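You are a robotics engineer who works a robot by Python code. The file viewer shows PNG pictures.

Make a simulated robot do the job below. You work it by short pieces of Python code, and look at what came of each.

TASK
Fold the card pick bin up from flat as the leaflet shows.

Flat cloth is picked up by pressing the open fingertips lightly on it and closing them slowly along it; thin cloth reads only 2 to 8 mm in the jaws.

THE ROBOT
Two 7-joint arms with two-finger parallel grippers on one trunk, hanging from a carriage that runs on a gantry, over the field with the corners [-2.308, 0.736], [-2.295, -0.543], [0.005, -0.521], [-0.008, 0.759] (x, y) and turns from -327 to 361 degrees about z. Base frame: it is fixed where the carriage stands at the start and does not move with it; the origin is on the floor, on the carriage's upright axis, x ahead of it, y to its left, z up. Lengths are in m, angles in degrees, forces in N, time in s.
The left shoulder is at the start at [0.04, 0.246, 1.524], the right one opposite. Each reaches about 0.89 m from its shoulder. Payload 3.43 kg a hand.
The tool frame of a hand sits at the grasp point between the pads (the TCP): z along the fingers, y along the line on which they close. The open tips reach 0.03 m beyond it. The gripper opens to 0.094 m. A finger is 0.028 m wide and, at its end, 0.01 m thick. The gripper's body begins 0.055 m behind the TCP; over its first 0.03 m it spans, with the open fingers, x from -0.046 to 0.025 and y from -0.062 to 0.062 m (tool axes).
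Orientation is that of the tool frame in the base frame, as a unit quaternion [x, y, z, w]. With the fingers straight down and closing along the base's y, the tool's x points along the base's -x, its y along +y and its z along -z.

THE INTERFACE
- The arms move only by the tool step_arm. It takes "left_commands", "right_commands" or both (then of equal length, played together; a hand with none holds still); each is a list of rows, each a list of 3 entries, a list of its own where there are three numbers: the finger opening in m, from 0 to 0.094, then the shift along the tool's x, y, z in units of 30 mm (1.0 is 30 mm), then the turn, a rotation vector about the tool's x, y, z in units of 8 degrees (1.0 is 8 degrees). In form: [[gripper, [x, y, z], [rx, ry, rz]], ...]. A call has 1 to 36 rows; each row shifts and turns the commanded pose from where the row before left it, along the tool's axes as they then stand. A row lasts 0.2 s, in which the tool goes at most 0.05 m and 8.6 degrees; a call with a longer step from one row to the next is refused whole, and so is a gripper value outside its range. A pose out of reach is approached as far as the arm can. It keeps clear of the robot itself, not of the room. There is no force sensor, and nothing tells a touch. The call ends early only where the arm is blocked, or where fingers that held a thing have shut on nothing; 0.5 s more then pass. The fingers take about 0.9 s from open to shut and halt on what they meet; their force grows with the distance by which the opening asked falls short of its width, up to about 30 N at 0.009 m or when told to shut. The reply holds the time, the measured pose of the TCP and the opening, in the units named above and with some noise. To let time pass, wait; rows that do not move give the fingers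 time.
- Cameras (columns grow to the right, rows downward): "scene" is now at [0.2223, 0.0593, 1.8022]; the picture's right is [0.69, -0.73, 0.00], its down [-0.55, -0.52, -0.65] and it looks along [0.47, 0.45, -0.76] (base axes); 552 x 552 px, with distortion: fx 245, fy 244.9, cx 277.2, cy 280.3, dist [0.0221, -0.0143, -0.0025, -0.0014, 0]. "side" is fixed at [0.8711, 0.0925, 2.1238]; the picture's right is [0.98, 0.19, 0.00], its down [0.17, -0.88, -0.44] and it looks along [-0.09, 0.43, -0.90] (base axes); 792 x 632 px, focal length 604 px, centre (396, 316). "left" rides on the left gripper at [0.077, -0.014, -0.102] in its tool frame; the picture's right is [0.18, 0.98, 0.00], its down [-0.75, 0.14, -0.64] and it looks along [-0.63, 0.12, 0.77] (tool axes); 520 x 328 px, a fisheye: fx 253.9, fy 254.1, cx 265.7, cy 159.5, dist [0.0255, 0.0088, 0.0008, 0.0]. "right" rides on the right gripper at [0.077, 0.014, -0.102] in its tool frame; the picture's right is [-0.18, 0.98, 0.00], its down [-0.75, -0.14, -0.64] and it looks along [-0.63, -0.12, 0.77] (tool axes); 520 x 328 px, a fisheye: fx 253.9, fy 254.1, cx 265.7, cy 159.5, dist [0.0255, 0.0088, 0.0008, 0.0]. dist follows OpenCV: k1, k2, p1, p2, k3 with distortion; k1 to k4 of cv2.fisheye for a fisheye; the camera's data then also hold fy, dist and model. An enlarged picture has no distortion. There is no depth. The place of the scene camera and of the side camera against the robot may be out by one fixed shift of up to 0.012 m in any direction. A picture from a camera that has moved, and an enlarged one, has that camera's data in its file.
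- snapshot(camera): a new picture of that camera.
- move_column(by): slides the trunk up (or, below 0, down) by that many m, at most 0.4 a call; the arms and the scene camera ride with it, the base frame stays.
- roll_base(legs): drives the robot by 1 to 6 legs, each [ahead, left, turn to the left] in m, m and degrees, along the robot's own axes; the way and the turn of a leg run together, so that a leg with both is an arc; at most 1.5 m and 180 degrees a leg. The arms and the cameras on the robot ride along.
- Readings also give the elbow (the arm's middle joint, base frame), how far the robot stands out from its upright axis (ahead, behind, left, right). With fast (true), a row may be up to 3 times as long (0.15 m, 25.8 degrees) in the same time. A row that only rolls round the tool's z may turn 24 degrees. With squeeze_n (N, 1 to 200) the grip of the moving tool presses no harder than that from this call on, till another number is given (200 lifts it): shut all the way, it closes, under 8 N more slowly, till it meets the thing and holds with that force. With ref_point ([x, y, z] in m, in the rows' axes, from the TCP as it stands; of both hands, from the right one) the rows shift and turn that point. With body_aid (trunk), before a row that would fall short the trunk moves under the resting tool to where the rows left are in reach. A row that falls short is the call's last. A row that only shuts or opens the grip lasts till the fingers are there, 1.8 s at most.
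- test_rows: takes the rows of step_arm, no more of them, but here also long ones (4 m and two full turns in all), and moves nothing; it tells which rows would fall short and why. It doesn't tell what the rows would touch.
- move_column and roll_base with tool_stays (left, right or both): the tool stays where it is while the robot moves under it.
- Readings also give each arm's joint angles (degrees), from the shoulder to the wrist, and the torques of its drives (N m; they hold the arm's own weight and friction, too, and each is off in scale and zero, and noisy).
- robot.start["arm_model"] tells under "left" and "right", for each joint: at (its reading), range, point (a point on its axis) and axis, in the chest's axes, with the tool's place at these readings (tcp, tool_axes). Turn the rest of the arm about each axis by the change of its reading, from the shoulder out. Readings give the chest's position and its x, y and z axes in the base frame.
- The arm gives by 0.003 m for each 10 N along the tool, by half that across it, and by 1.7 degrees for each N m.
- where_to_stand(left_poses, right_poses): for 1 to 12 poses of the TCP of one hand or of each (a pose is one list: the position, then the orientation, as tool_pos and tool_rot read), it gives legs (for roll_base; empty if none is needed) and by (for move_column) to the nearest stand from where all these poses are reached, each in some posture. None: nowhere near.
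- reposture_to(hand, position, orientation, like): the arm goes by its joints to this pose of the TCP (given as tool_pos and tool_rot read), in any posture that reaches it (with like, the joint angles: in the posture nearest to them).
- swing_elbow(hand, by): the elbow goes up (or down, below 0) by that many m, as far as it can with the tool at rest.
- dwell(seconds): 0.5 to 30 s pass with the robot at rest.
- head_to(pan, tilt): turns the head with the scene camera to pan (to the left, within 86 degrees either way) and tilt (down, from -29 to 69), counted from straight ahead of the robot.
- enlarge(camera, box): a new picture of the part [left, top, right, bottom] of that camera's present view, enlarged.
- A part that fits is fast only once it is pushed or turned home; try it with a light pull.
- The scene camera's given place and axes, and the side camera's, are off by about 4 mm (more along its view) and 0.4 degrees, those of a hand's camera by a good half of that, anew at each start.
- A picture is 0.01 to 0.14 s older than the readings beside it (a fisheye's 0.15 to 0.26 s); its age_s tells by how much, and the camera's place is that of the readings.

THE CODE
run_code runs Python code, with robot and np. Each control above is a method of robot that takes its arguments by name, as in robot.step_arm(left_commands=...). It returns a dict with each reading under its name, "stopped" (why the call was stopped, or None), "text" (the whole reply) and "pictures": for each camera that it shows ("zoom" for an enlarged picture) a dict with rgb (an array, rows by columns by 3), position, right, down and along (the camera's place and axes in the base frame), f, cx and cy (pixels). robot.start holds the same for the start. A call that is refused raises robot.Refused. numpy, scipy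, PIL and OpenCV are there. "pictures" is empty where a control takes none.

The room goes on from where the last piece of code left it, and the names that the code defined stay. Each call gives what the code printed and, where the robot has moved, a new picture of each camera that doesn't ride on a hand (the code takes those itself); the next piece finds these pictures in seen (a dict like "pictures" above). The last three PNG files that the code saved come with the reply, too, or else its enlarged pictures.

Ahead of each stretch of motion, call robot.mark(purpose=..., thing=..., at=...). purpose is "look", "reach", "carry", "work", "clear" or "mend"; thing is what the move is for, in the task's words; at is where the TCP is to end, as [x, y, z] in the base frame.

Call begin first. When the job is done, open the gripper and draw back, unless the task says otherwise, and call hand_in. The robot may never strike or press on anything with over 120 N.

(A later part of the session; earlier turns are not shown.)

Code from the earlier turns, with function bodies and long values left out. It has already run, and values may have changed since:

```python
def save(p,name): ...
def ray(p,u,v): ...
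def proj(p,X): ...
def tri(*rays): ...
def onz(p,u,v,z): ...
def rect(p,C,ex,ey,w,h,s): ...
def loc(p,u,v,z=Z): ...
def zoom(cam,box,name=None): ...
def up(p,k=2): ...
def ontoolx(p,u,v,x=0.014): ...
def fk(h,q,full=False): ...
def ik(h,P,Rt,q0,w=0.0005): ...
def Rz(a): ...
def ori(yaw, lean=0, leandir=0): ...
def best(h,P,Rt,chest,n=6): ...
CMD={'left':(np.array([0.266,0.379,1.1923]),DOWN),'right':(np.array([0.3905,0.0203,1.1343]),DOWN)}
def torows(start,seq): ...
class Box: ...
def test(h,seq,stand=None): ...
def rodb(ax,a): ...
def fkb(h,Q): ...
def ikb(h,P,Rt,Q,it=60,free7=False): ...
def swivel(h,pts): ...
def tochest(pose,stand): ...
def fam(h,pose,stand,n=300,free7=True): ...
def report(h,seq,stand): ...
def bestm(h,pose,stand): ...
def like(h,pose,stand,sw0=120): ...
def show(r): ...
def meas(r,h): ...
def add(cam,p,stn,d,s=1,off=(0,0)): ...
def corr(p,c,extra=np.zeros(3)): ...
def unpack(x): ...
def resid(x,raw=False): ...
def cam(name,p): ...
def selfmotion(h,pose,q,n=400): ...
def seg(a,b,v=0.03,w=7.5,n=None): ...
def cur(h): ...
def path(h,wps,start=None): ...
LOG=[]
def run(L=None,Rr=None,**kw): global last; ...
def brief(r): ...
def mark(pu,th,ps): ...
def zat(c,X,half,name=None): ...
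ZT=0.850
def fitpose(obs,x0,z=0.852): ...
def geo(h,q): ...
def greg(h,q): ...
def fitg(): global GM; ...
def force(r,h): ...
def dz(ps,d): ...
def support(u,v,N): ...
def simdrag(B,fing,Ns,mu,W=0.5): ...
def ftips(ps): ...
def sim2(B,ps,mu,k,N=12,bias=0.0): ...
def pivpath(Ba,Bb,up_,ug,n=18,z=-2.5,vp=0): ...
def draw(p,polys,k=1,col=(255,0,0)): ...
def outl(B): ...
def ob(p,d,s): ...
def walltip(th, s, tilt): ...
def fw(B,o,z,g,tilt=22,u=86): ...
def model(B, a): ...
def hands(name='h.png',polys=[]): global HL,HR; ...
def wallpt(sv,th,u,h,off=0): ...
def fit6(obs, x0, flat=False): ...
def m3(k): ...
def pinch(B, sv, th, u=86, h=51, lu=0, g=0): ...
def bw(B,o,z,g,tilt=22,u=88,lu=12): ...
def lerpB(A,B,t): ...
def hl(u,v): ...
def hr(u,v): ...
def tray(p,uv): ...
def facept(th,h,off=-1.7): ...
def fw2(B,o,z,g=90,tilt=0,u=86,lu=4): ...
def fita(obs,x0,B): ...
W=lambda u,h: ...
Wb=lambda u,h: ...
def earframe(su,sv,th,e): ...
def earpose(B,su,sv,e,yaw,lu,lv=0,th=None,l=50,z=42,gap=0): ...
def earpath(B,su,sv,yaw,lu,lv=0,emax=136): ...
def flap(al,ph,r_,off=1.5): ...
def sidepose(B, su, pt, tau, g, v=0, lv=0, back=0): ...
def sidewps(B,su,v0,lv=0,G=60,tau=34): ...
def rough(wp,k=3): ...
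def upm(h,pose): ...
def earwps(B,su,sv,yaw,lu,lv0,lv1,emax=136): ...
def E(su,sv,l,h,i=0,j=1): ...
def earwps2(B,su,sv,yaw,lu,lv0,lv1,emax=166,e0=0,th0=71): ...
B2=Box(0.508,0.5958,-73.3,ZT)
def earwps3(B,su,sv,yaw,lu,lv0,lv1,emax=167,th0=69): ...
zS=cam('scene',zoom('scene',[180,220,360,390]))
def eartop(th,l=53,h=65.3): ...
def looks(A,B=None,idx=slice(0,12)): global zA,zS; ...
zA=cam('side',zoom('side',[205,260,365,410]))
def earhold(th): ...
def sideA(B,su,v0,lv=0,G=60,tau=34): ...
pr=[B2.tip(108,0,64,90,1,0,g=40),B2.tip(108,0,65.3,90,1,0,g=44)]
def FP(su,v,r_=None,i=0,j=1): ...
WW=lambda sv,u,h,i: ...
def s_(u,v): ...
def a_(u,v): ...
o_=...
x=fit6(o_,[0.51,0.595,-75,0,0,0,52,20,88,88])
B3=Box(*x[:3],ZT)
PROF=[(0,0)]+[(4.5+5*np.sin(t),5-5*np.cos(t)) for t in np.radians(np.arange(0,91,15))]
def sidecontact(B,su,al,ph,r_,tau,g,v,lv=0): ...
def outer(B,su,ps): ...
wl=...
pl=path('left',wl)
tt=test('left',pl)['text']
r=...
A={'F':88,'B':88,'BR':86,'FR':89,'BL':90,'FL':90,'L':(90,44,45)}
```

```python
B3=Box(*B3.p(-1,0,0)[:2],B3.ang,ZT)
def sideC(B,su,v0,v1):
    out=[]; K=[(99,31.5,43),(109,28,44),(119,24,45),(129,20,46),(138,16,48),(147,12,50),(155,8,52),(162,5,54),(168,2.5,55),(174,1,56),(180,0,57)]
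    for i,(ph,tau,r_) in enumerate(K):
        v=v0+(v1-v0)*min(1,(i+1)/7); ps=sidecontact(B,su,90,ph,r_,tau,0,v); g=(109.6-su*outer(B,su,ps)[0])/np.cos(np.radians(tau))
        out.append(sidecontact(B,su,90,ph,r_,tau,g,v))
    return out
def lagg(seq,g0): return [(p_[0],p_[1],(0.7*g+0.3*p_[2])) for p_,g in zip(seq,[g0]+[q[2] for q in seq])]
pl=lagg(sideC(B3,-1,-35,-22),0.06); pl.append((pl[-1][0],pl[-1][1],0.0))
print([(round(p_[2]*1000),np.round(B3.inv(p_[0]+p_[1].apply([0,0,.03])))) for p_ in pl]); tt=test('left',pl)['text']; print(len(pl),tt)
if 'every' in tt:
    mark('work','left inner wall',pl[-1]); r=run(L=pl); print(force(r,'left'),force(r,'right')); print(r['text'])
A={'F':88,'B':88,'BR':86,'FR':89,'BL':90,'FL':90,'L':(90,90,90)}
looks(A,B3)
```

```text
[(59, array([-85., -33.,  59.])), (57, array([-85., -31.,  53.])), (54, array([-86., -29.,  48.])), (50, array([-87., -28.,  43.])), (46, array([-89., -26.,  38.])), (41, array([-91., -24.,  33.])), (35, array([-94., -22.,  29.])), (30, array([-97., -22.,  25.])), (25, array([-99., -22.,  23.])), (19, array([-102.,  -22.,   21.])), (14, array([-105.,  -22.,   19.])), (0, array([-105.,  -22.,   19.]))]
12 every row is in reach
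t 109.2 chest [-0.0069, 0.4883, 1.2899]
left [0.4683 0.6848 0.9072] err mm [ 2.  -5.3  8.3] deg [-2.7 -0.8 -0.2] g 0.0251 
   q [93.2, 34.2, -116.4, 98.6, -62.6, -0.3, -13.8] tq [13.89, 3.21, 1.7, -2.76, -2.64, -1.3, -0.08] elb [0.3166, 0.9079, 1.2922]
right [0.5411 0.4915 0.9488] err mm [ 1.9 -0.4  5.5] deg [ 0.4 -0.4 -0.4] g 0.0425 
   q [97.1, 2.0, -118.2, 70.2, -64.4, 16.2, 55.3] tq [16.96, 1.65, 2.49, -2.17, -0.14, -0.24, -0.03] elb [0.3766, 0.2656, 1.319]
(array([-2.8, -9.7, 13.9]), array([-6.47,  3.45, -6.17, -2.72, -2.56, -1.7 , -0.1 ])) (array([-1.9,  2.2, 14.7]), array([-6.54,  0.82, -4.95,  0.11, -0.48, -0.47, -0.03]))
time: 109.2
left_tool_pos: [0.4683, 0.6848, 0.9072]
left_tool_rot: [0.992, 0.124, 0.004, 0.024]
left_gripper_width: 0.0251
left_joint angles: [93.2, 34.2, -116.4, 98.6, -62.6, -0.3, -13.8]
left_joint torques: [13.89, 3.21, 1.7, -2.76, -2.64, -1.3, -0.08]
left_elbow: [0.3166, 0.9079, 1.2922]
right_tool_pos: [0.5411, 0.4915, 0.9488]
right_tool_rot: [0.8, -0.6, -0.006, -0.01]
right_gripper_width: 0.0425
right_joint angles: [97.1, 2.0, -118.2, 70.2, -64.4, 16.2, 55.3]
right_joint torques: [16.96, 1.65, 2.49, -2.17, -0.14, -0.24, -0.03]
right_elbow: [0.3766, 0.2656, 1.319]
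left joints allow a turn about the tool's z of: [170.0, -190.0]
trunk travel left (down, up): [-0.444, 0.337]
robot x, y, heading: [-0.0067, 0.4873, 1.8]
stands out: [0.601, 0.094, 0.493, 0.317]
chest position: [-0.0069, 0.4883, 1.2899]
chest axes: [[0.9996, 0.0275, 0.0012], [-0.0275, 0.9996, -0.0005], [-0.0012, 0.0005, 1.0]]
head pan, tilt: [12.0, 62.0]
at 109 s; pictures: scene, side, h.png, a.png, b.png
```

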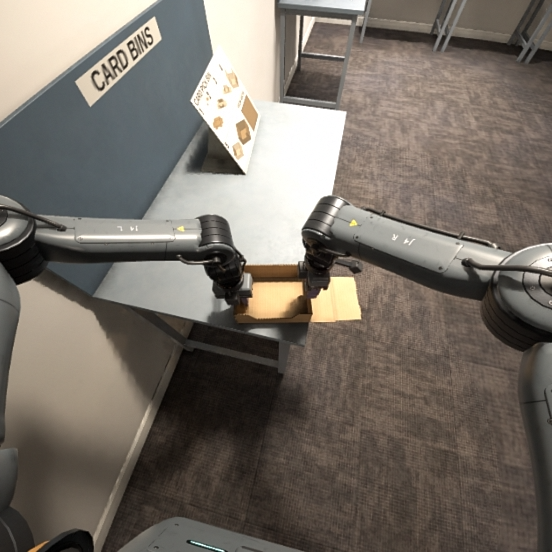

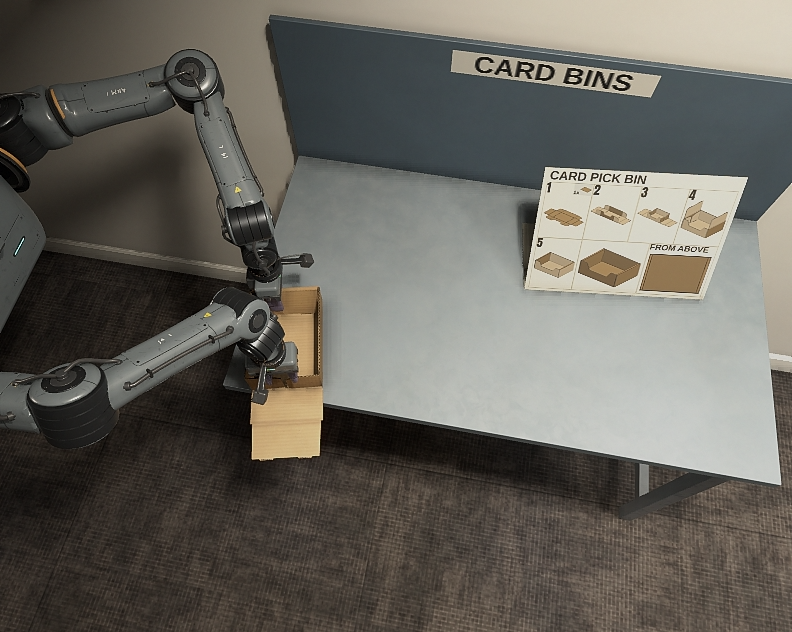

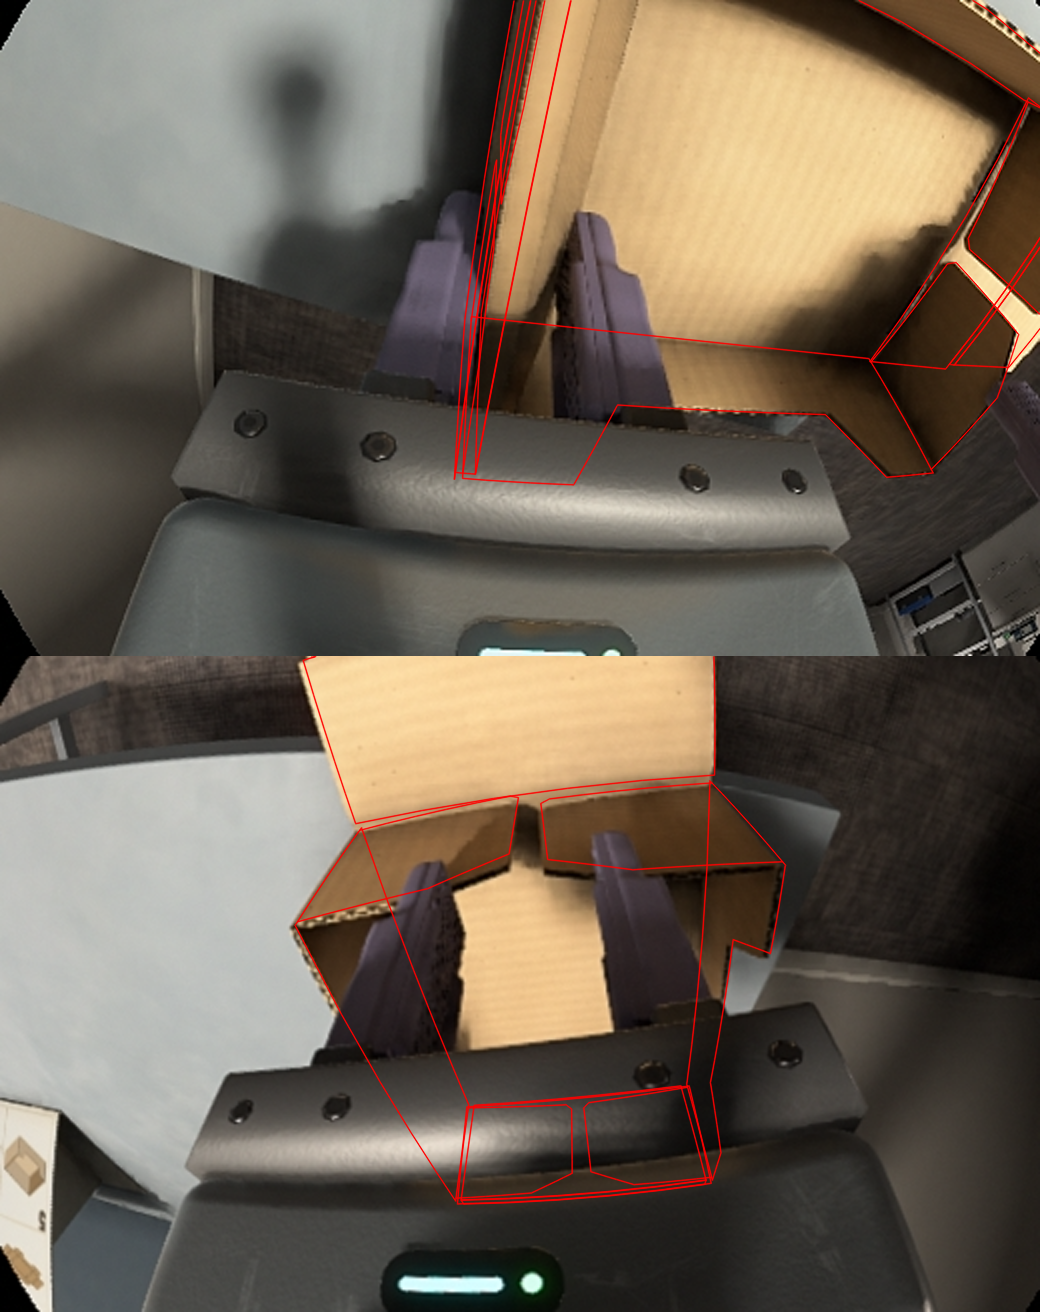

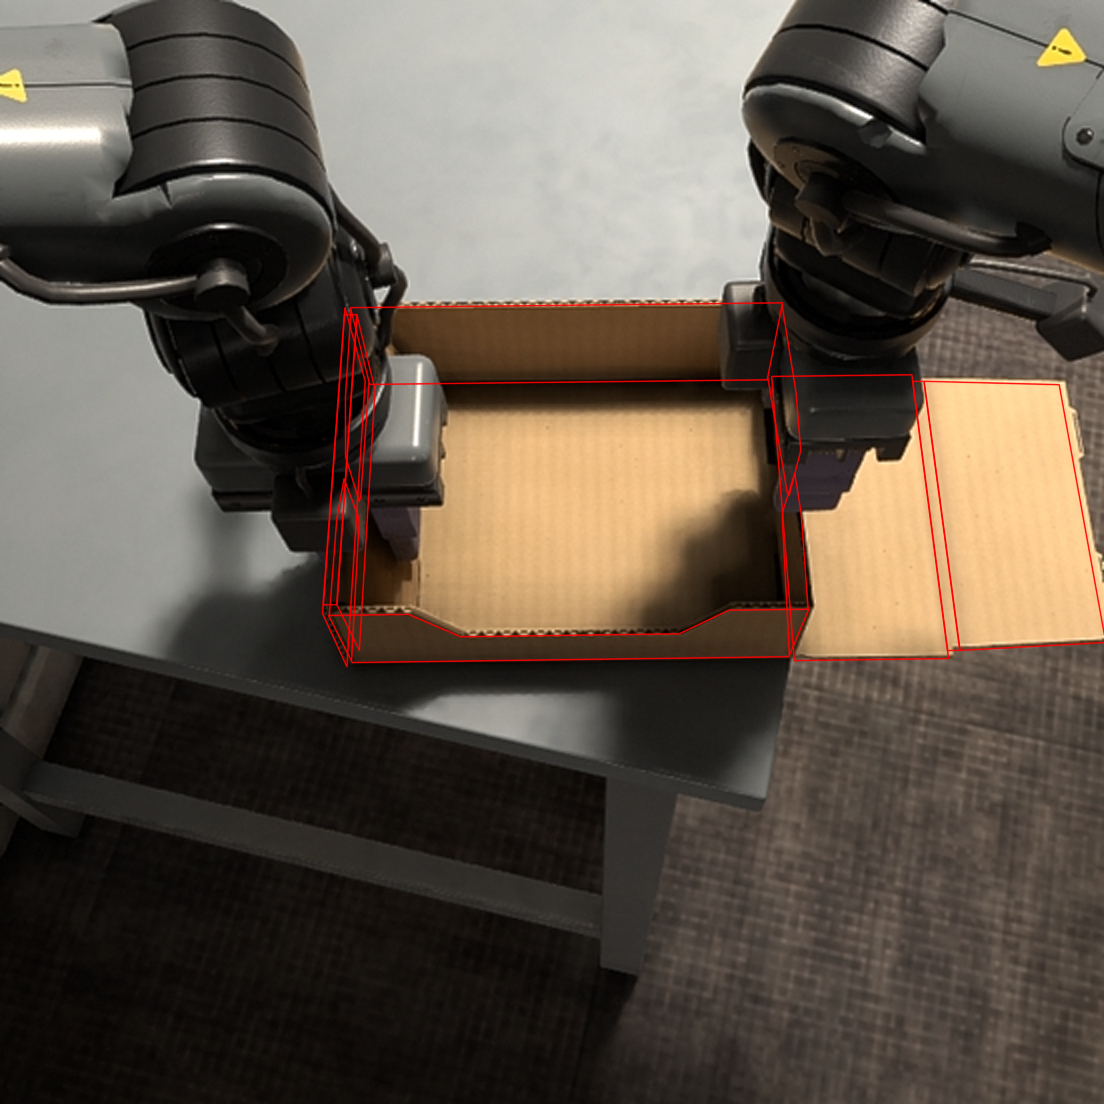

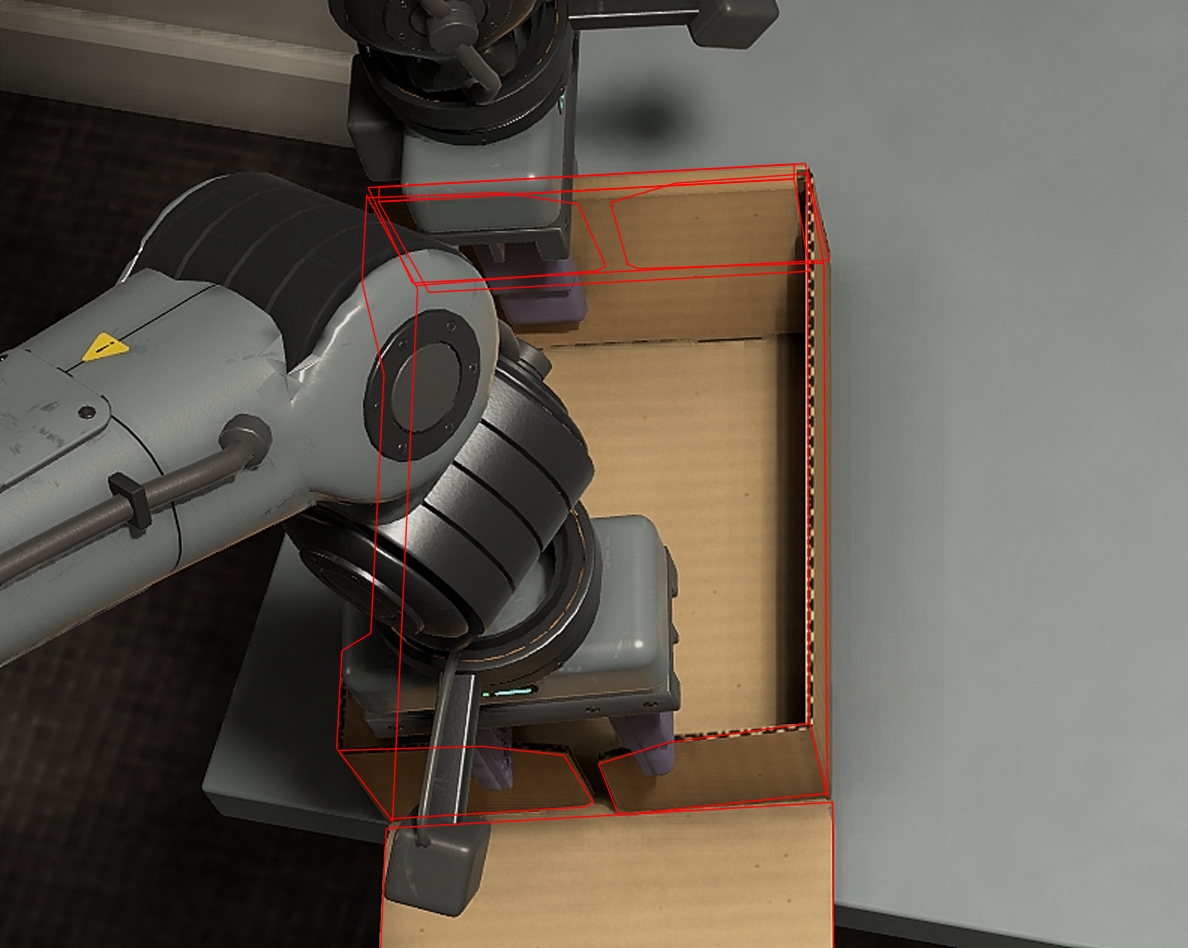

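```python
z1=cam('side',zat('side',B3.p(-85,30,20),28)); save(up(z1,1.5),'a.png')
z2_=cam('scene',zat('scene',B3.p(-80,-30,20),22)); save(up(z2_,2),'b.png')
z3=cam('left',zoom('left',[220,0,360,130])); save(up(z3,2),'c.png')
print(B3.inv(onz(zA,700/1.5,340/1.5,0.853)),B3.inv(onz(zS,420/2,580/2,0.853)))
```

```text
[-76.113   30.0399   3.    ] [-73.9881 -34.7972   3.    ]
at 109 s; pictures: a.png, b.png, c.png
```

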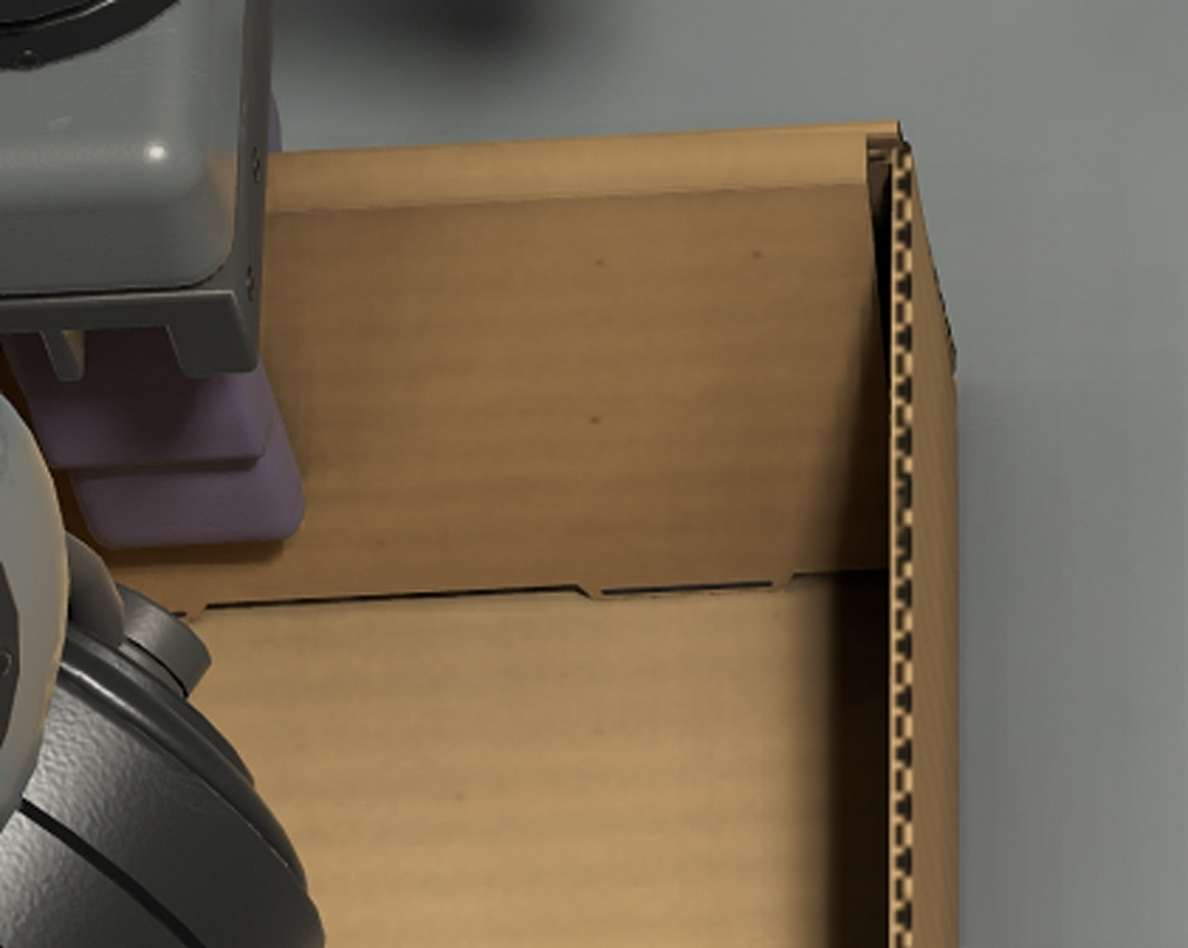

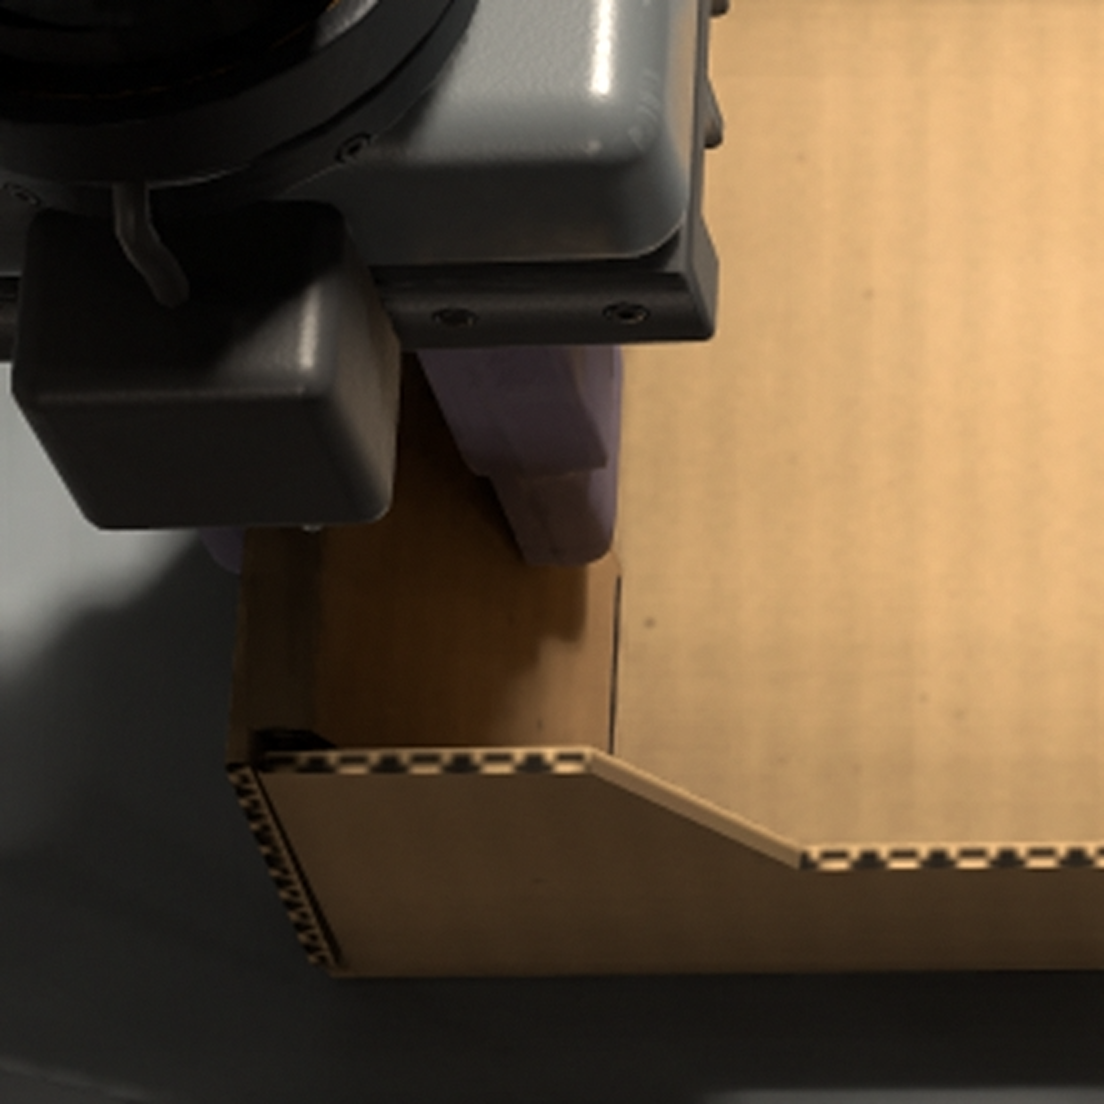

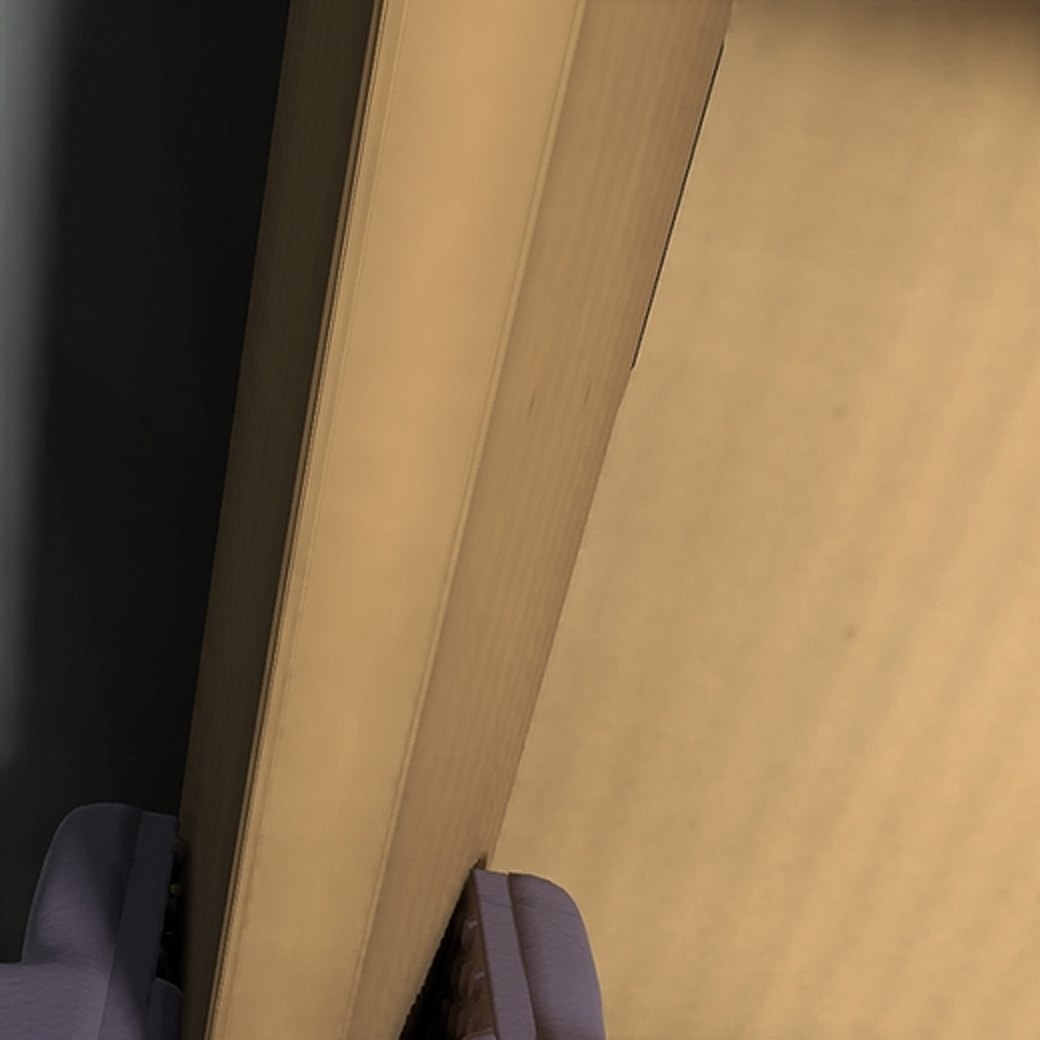

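```python
def clamp(B,su,g,z,v,tau=0,gc=None,o=109.4):
    ps=B.tip(su*(o-g/2),v,z,180,lu=su*tau,g=g); return (ps[0],ps[1],ps[2] if gc is None else gc/1000)
P,Q=meas(r,'left'); print(B3.inv(P+Q.apply([0,-0.01255,.03])),B3.inv(P+Q.apply([0,-0.01255,-.018])),B3.inv(P+Q.apply([0,0.01255,.03])))
pl=[clamp(B3,-1,26,26,-22,gc=30),clamp(B3,-1,34,25,-20,gc=36),clamp(B3,-1,35,18,-16,gc=36),clamp(B3,-1,35,11,-12,gc=36)]
mark('mend','left inner wall',clamp(B3,-1,9,12,-12)); r=run(L=pl); print(force(r,'left'))
gs=[35,31,27,23,19,15,11,9]
pl=[clamp(B3,-1,g,11+0.2*i,-12,tau=0.2*i,gc=(gs[i]+g)/2-2) for i,g in enumerate(gs[1:])]; pl.append((pl[-1][0],pl[-1][1],0.0))
z2_=cam('scene',zat('scene',B3.p(-80,-30,20),22))
mark('work','left inner wall',pl[-1]); r=run(L=pl); print(force(r,'left'),force(r,'right')); print([k for k in r if k not in LOG[0]])
z1=cam('side',zat('side',B3.p(-85,30,20),28)); save(up(z1,1.5),'a.png')
z4=cam('scene',zat('scene',B3.p(-80,-30,20),22)); save(np.hstack([up(z2_,1.4),up(z4,1.4)]),'b.png')
z3=cam('left',zoom('left',[220,0,360,130])); save(up(z3,2),'c.png')
```

```text
[-110.1909  -21.2587   26.6255] [-112.5243  -21.3467   74.5687] [-85.1207 -21.3385  27.8455]
t 110.5 chest [-0.0077, 0.4881, 1.2902]
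left [0.4782 0.6809 0.8927] err mm [-1.   0.8  1.7] deg [-0.2 -0.3 -0.2] g 0.0368 
   q [91.7, 30.1, -117.0, 93.5, -63.6, 0.0, -14.4] tq [20.28, -0.12, 8.7, -0.85, 0.81, 0.06, -0.08] elb [0.3304, 0.8913, 1.2835]
right [0.541  0.4919 0.9487] err mm [1.8 0.  5.4] deg [ 0.4 -0.4 -0.4] g 0.0422 
   q [97.1, 2.0, -118.3, 70.1, -64.5, 16.2, 55.3] tq [16.74, -0.05, 3.55, -1.51, 0.22, 0.06, 0.02] elb [0.3758, 0.2674, 1.3188]
(array([-2.9,  2. ,  3. ]), array([-0.79, -0.02,  0.92, -0.7 ,  0.91, -0.34, -0.08]))
t 112.3 chest [-0.0065, 0.4885, 1.2899]
left [0.4768 0.6884 0.8936] err mm [ 1.  -4.9  1.4] deg [-0.7 -0.5 -0.2] g 0.0161 
   q [91.8, 33.0, -116.8, 95.4, -62.2, -0.5, -15.5] tq [18.37, 2.62, 5.66, -1.38, -1.48, 0.1, -0.1] elb [0.3227, 0.905, 1.2862]
right [0.5412 0.4911 0.949 ] err mm [ 2.  -0.8  5.7] deg [ 0.4 -0.4 -0.4] g 0.0426 
   q [97.0, 1.9, -118.3, 70.0, -64.4, 16.2, 55.3] tq [17.86, 1.1, 3.71, -1.81, -0.17, 0.06, -0.05] elb [0.3778, 0.2689, 1.3158]
(array([ 0.6, -4.8,  2.5]), array([-2.32,  2.75, -2.14, -1.32, -1.38, -0.3 , -0.11])) (array([-0.4,  1.8, 11.4]), array([-5.65,  0.28, -3.71,  0.47, -0.5 , -0.17, -0.05]))
[]
at 112 s; pictures: scene, side, a.png, b.png, c.png
```

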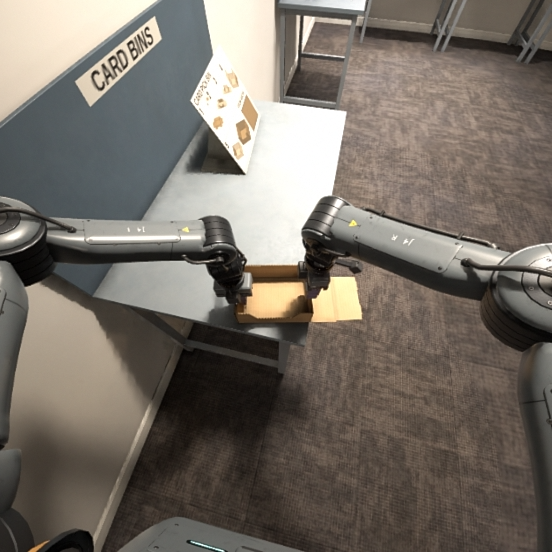

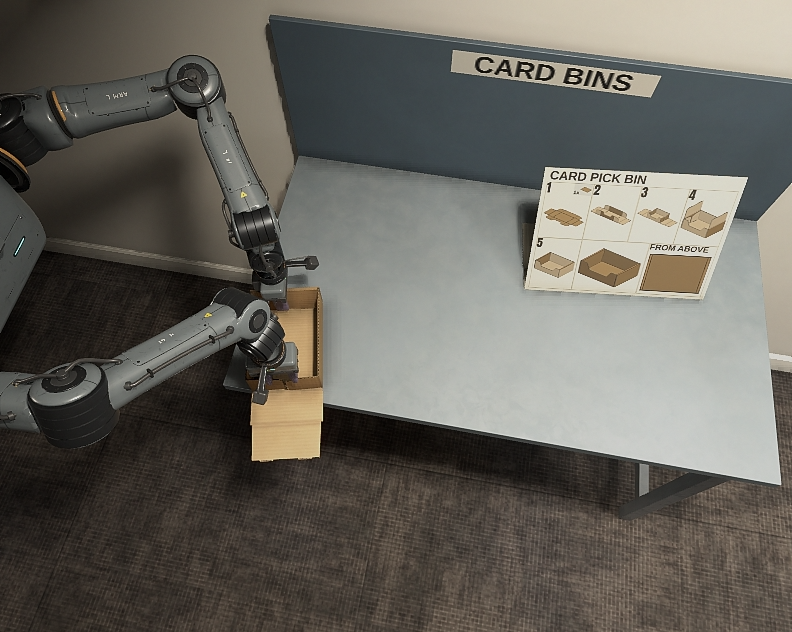

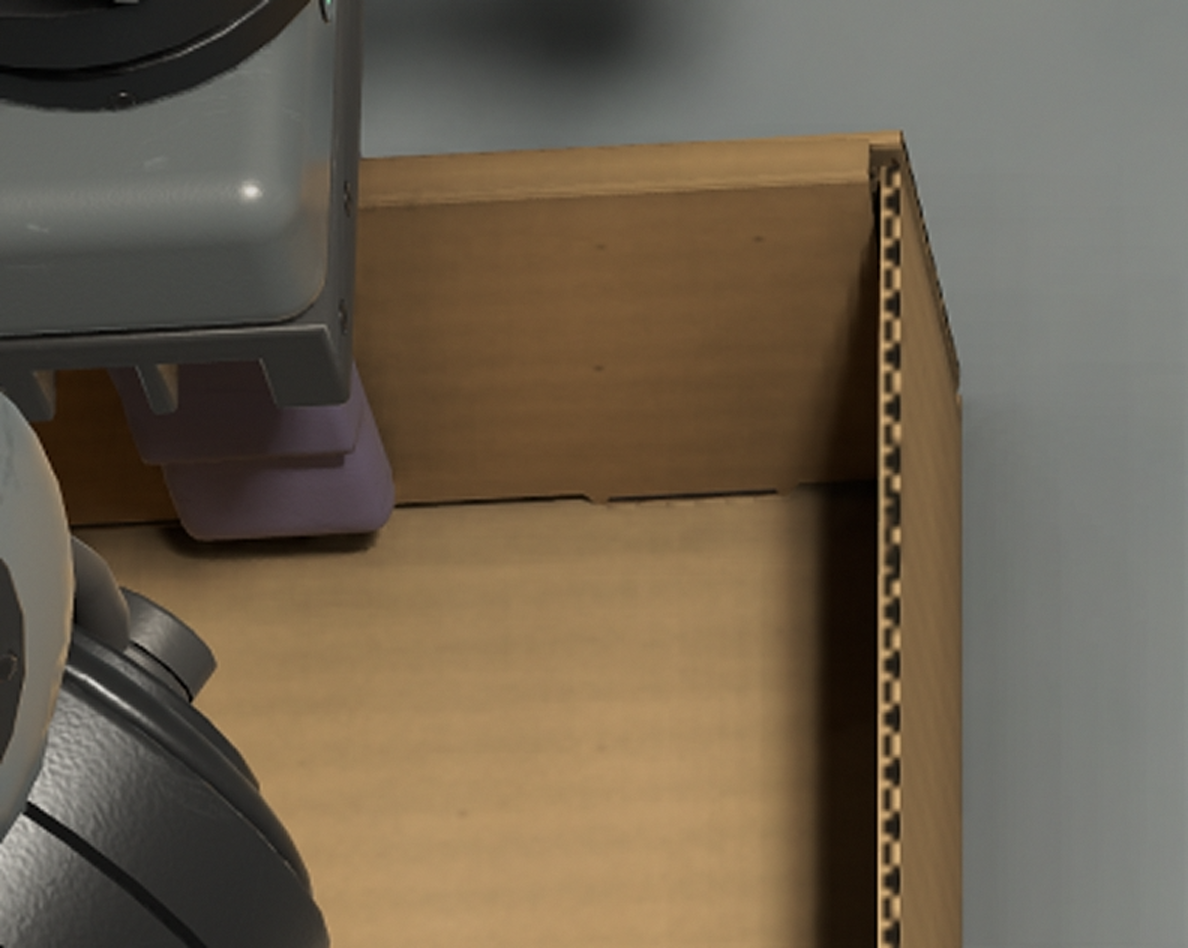

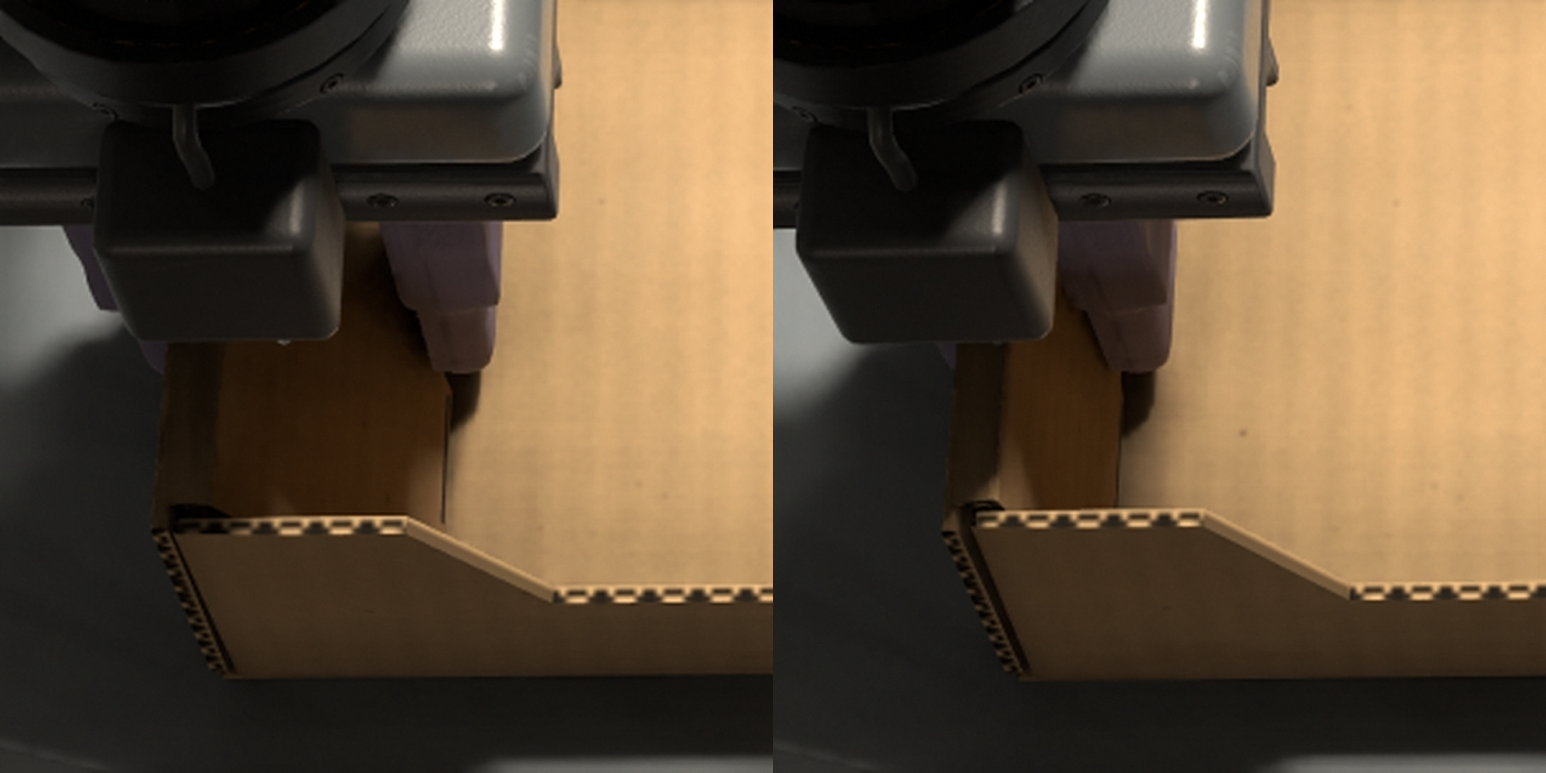

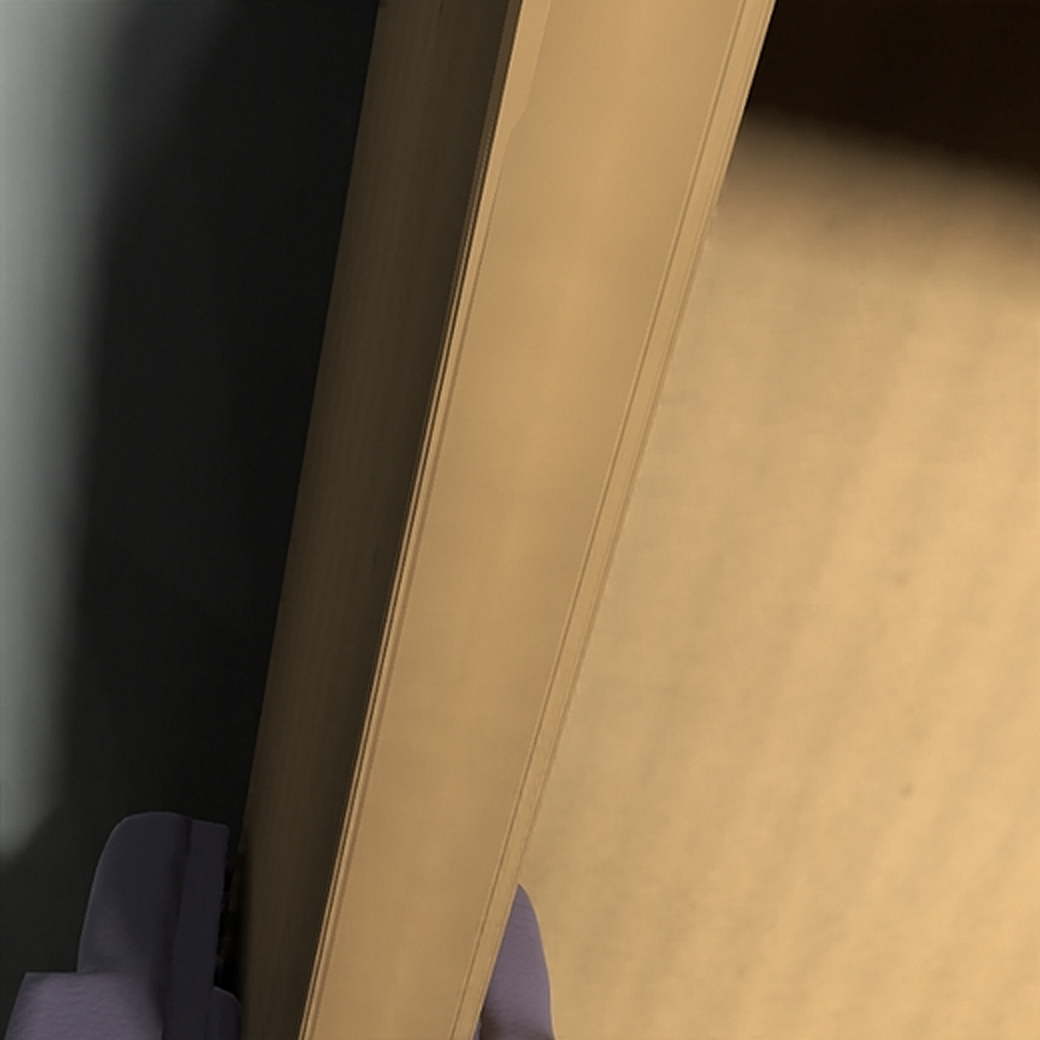

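```python
looks(None)
print('tab',B3.inv(onz(z1,690/1.5,500/1.5,0.853)),B3.inv(onz(z4,(1121-773)/1.4,450/1.4,0.853)),'corner',B3.inv(onz(z4,(1020-773)/1.4,679/1.4,0.851)),B3.inv(onz(z1,958/1.5,395/1.5,0.8515)))
P,Q=meas(r,'left'); g=r['left_gripper_width']/2; print(B3.inv(P+Q.apply([0,-g,.03])),B3.inv(P+Q.apply([0,-g,-.033])),B3.inv(P+Q.apply([0,g,.03])))
z3=cam('left',zoom('left',[190,70,340,220])); save(up(z3,2),'h.png')
```

```text
tab [-89.3067  41.4642   3.    ] [-88.9816 -34.6098   3.    ] corner [-104.2656  -74.6995    1.    ] [-104.2641   78.6593    1.5   ]
[-107.4777  -12.0307   13.3373] [-109.6823  -12.3833   76.2977] [-91.3876 -12.0828  13.9004]
at 112 s; pictures: a.png, b.png, h.png
```

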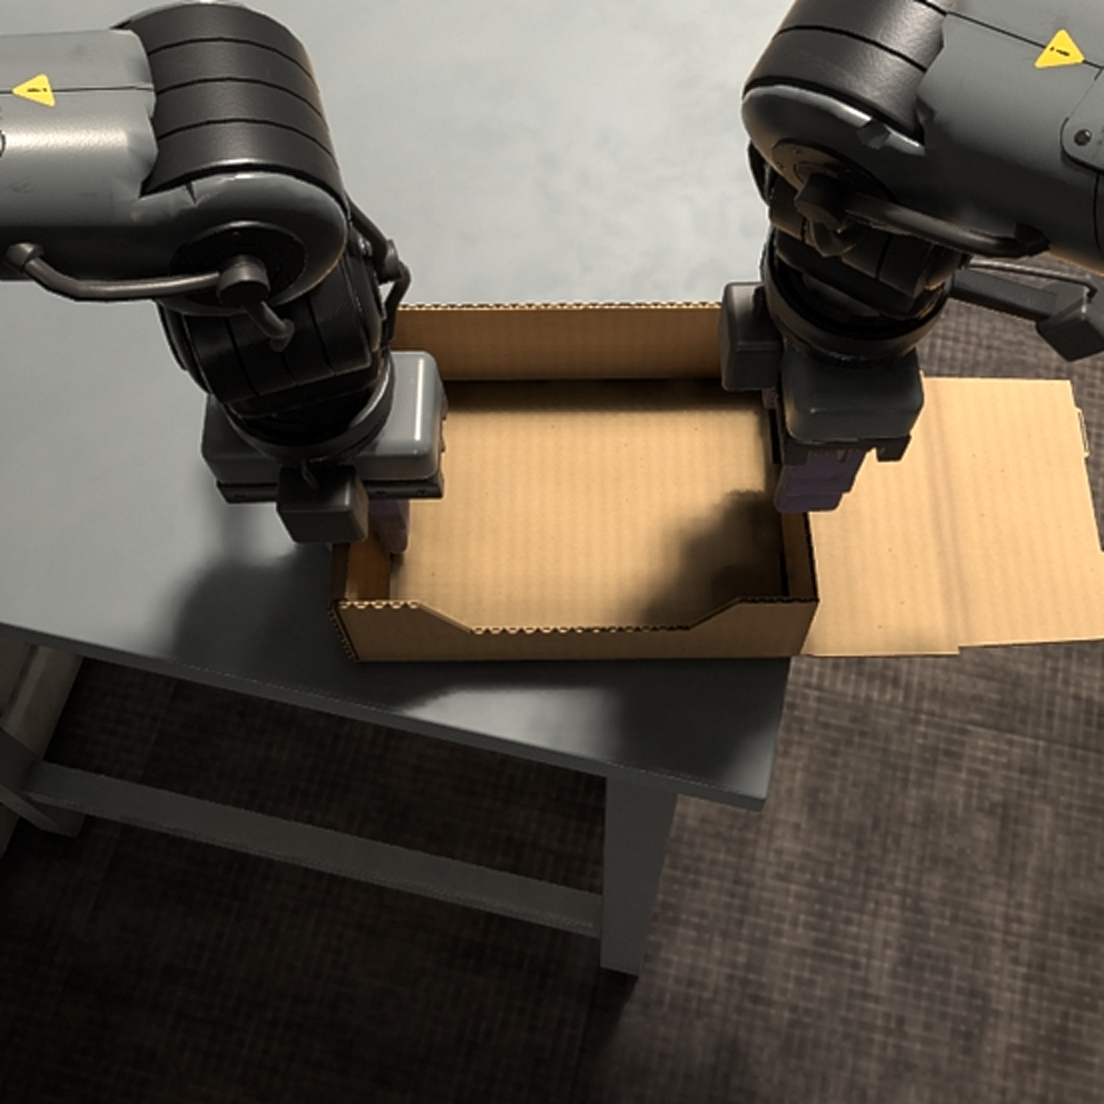

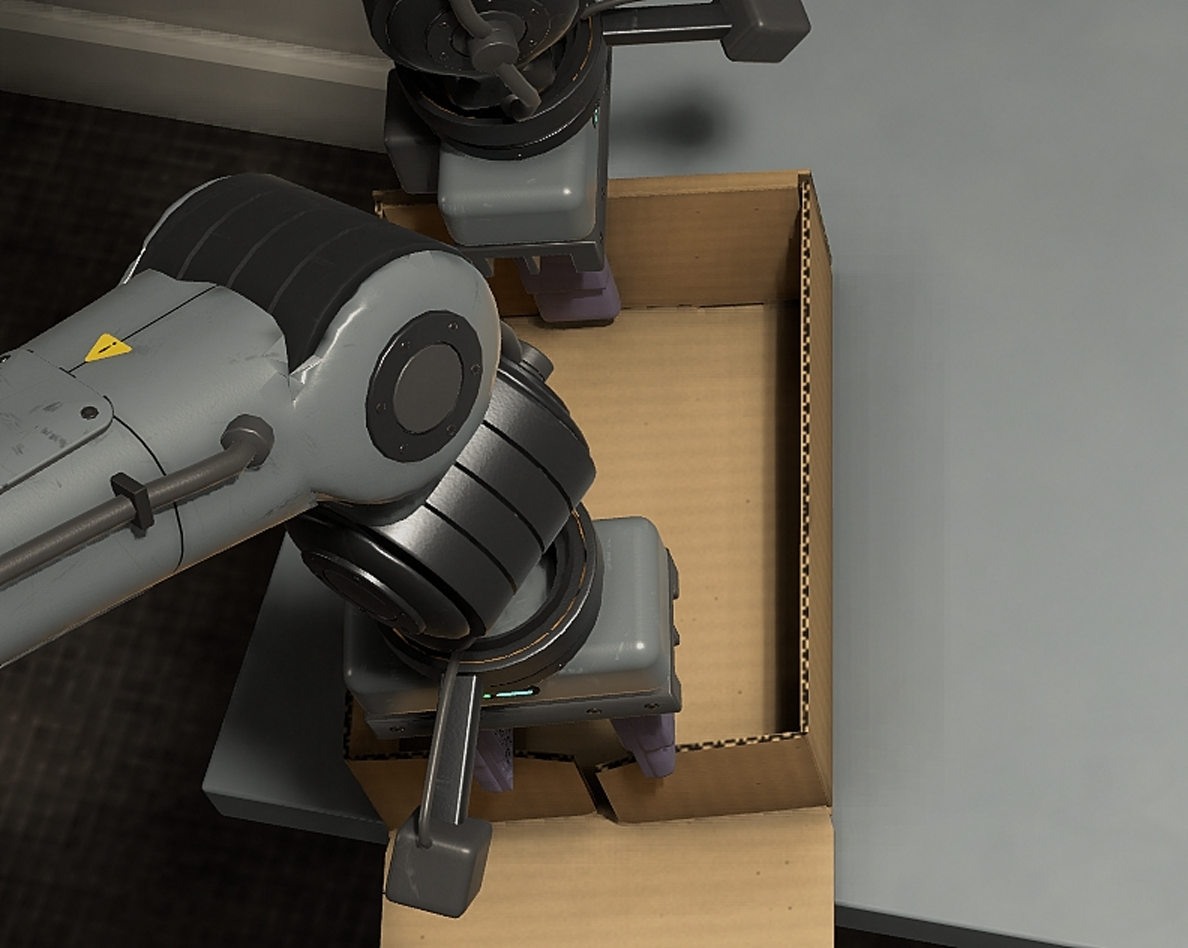

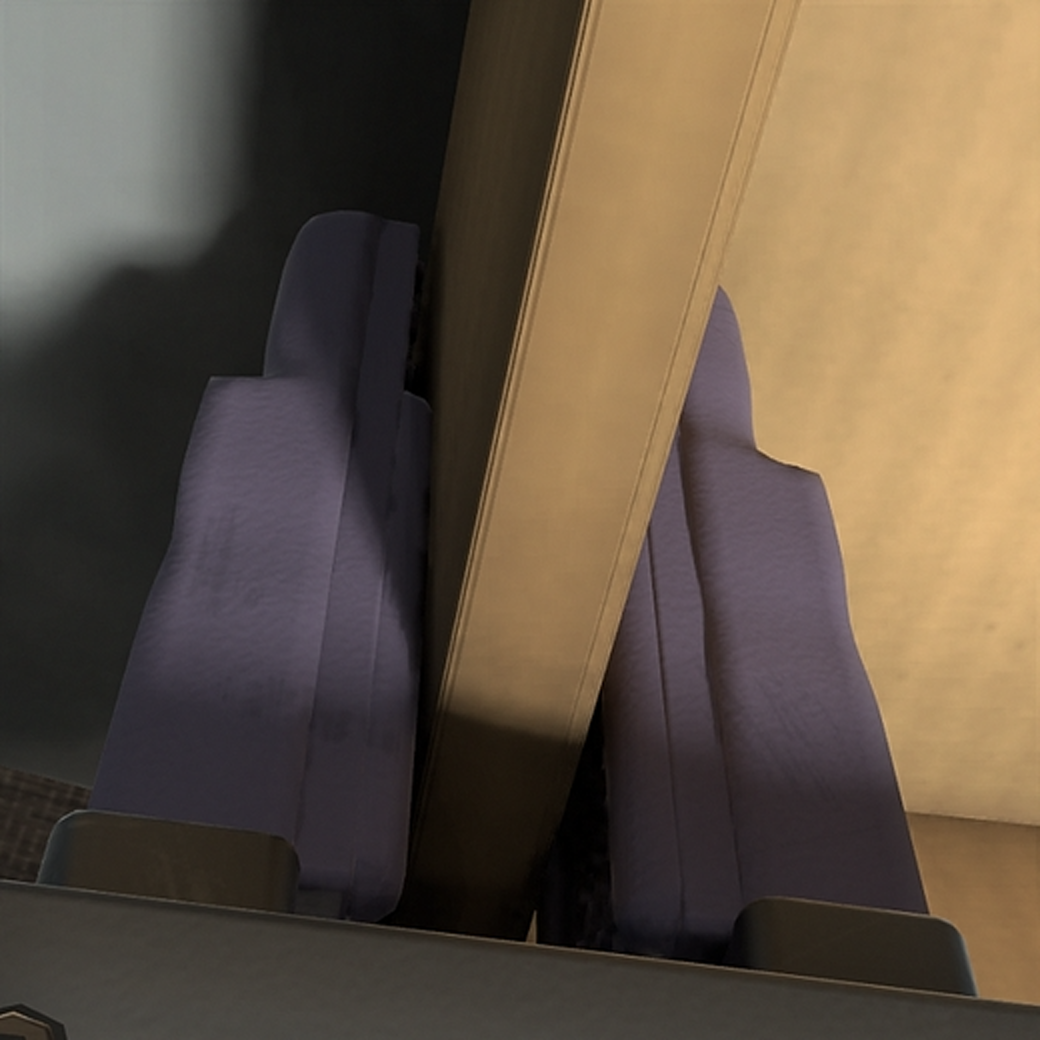

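```python
hands()
z1=cam('side',zat('side',B3.p(-85,10,30),40)); save(up(z1,1.5),'a.png')
z2=cam('scene',zat('scene',B3.p(-60,0,30),40)); save(up(z2,1.5),'b.png')
print(last['text'])
print(PROF)
```

```text
time: 112.3
left_tool_pos: [0.4768, 0.6884, 0.8936]
left_tool_rot: [0.992, 0.124, 0.005, 0.017]
left_gripper_width: 0.0161
left_joint angles: [91.8, 33.0, -116.8, 95.4, -62.2, -0.5, -15.5]
left_joint torques: [18.37, 2.62, 5.66, -1.38, -1.48, 0.1, -0.1]
left_elbow: [0.3227, 0.905, 1.2862]
right_tool_pos: [0.5412, 0.4911, 0.949]
right_tool_rot: [0.8, -0.6, -0.006, -0.01]
right_gripper_width: 0.0426
right_joint angles: [97.0, 1.9, -118.3, 70.0, -64.4, 16.2, 55.3]
right_joint torques: [17.86, 1.1, 3.71, -1.81, -0.17, 0.06, -0.05]
right_elbow: [0.3778, 0.2689, 1.3158]
left joints allow a turn about the tool's z of: [170.0, -190.0]
trunk travel left (down, up): [-0.444, 0.337]
robot x, y, heading: [-0.0066, 0.4873, 1.8]
stands out: [0.601, 0.094, 0.488, 0.317]
chest position: [-0.0065, 0.4885, 1.2899]
chest axes: [[0.9996, 0.0275, 0.0012], [-0.0275, 0.9996, -0.0004], [-0.0012, 0.0004, 1.0]]
head pan, tilt: [12.0, 62.0]
[(0, 0), (np.float64(4.5), np.float64(0.0)), (np.float64(5.794095225512604), np.float64(0.17037086855465855)), (np.float64(7.0), np.float64(0.6698729810778064)), (np.float64(8.035533905932738), np.float64(1.4644660940672622)), (np.float64(8.830127018922193), np.float64(2.4999999999999996)), (np.float64(9.32962913144534), np.float64(3.7059047744873963)), (np.float64(9.5), np.float64(5.0))]
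at 112 s; pictures: h.png, a.png, b.png
```

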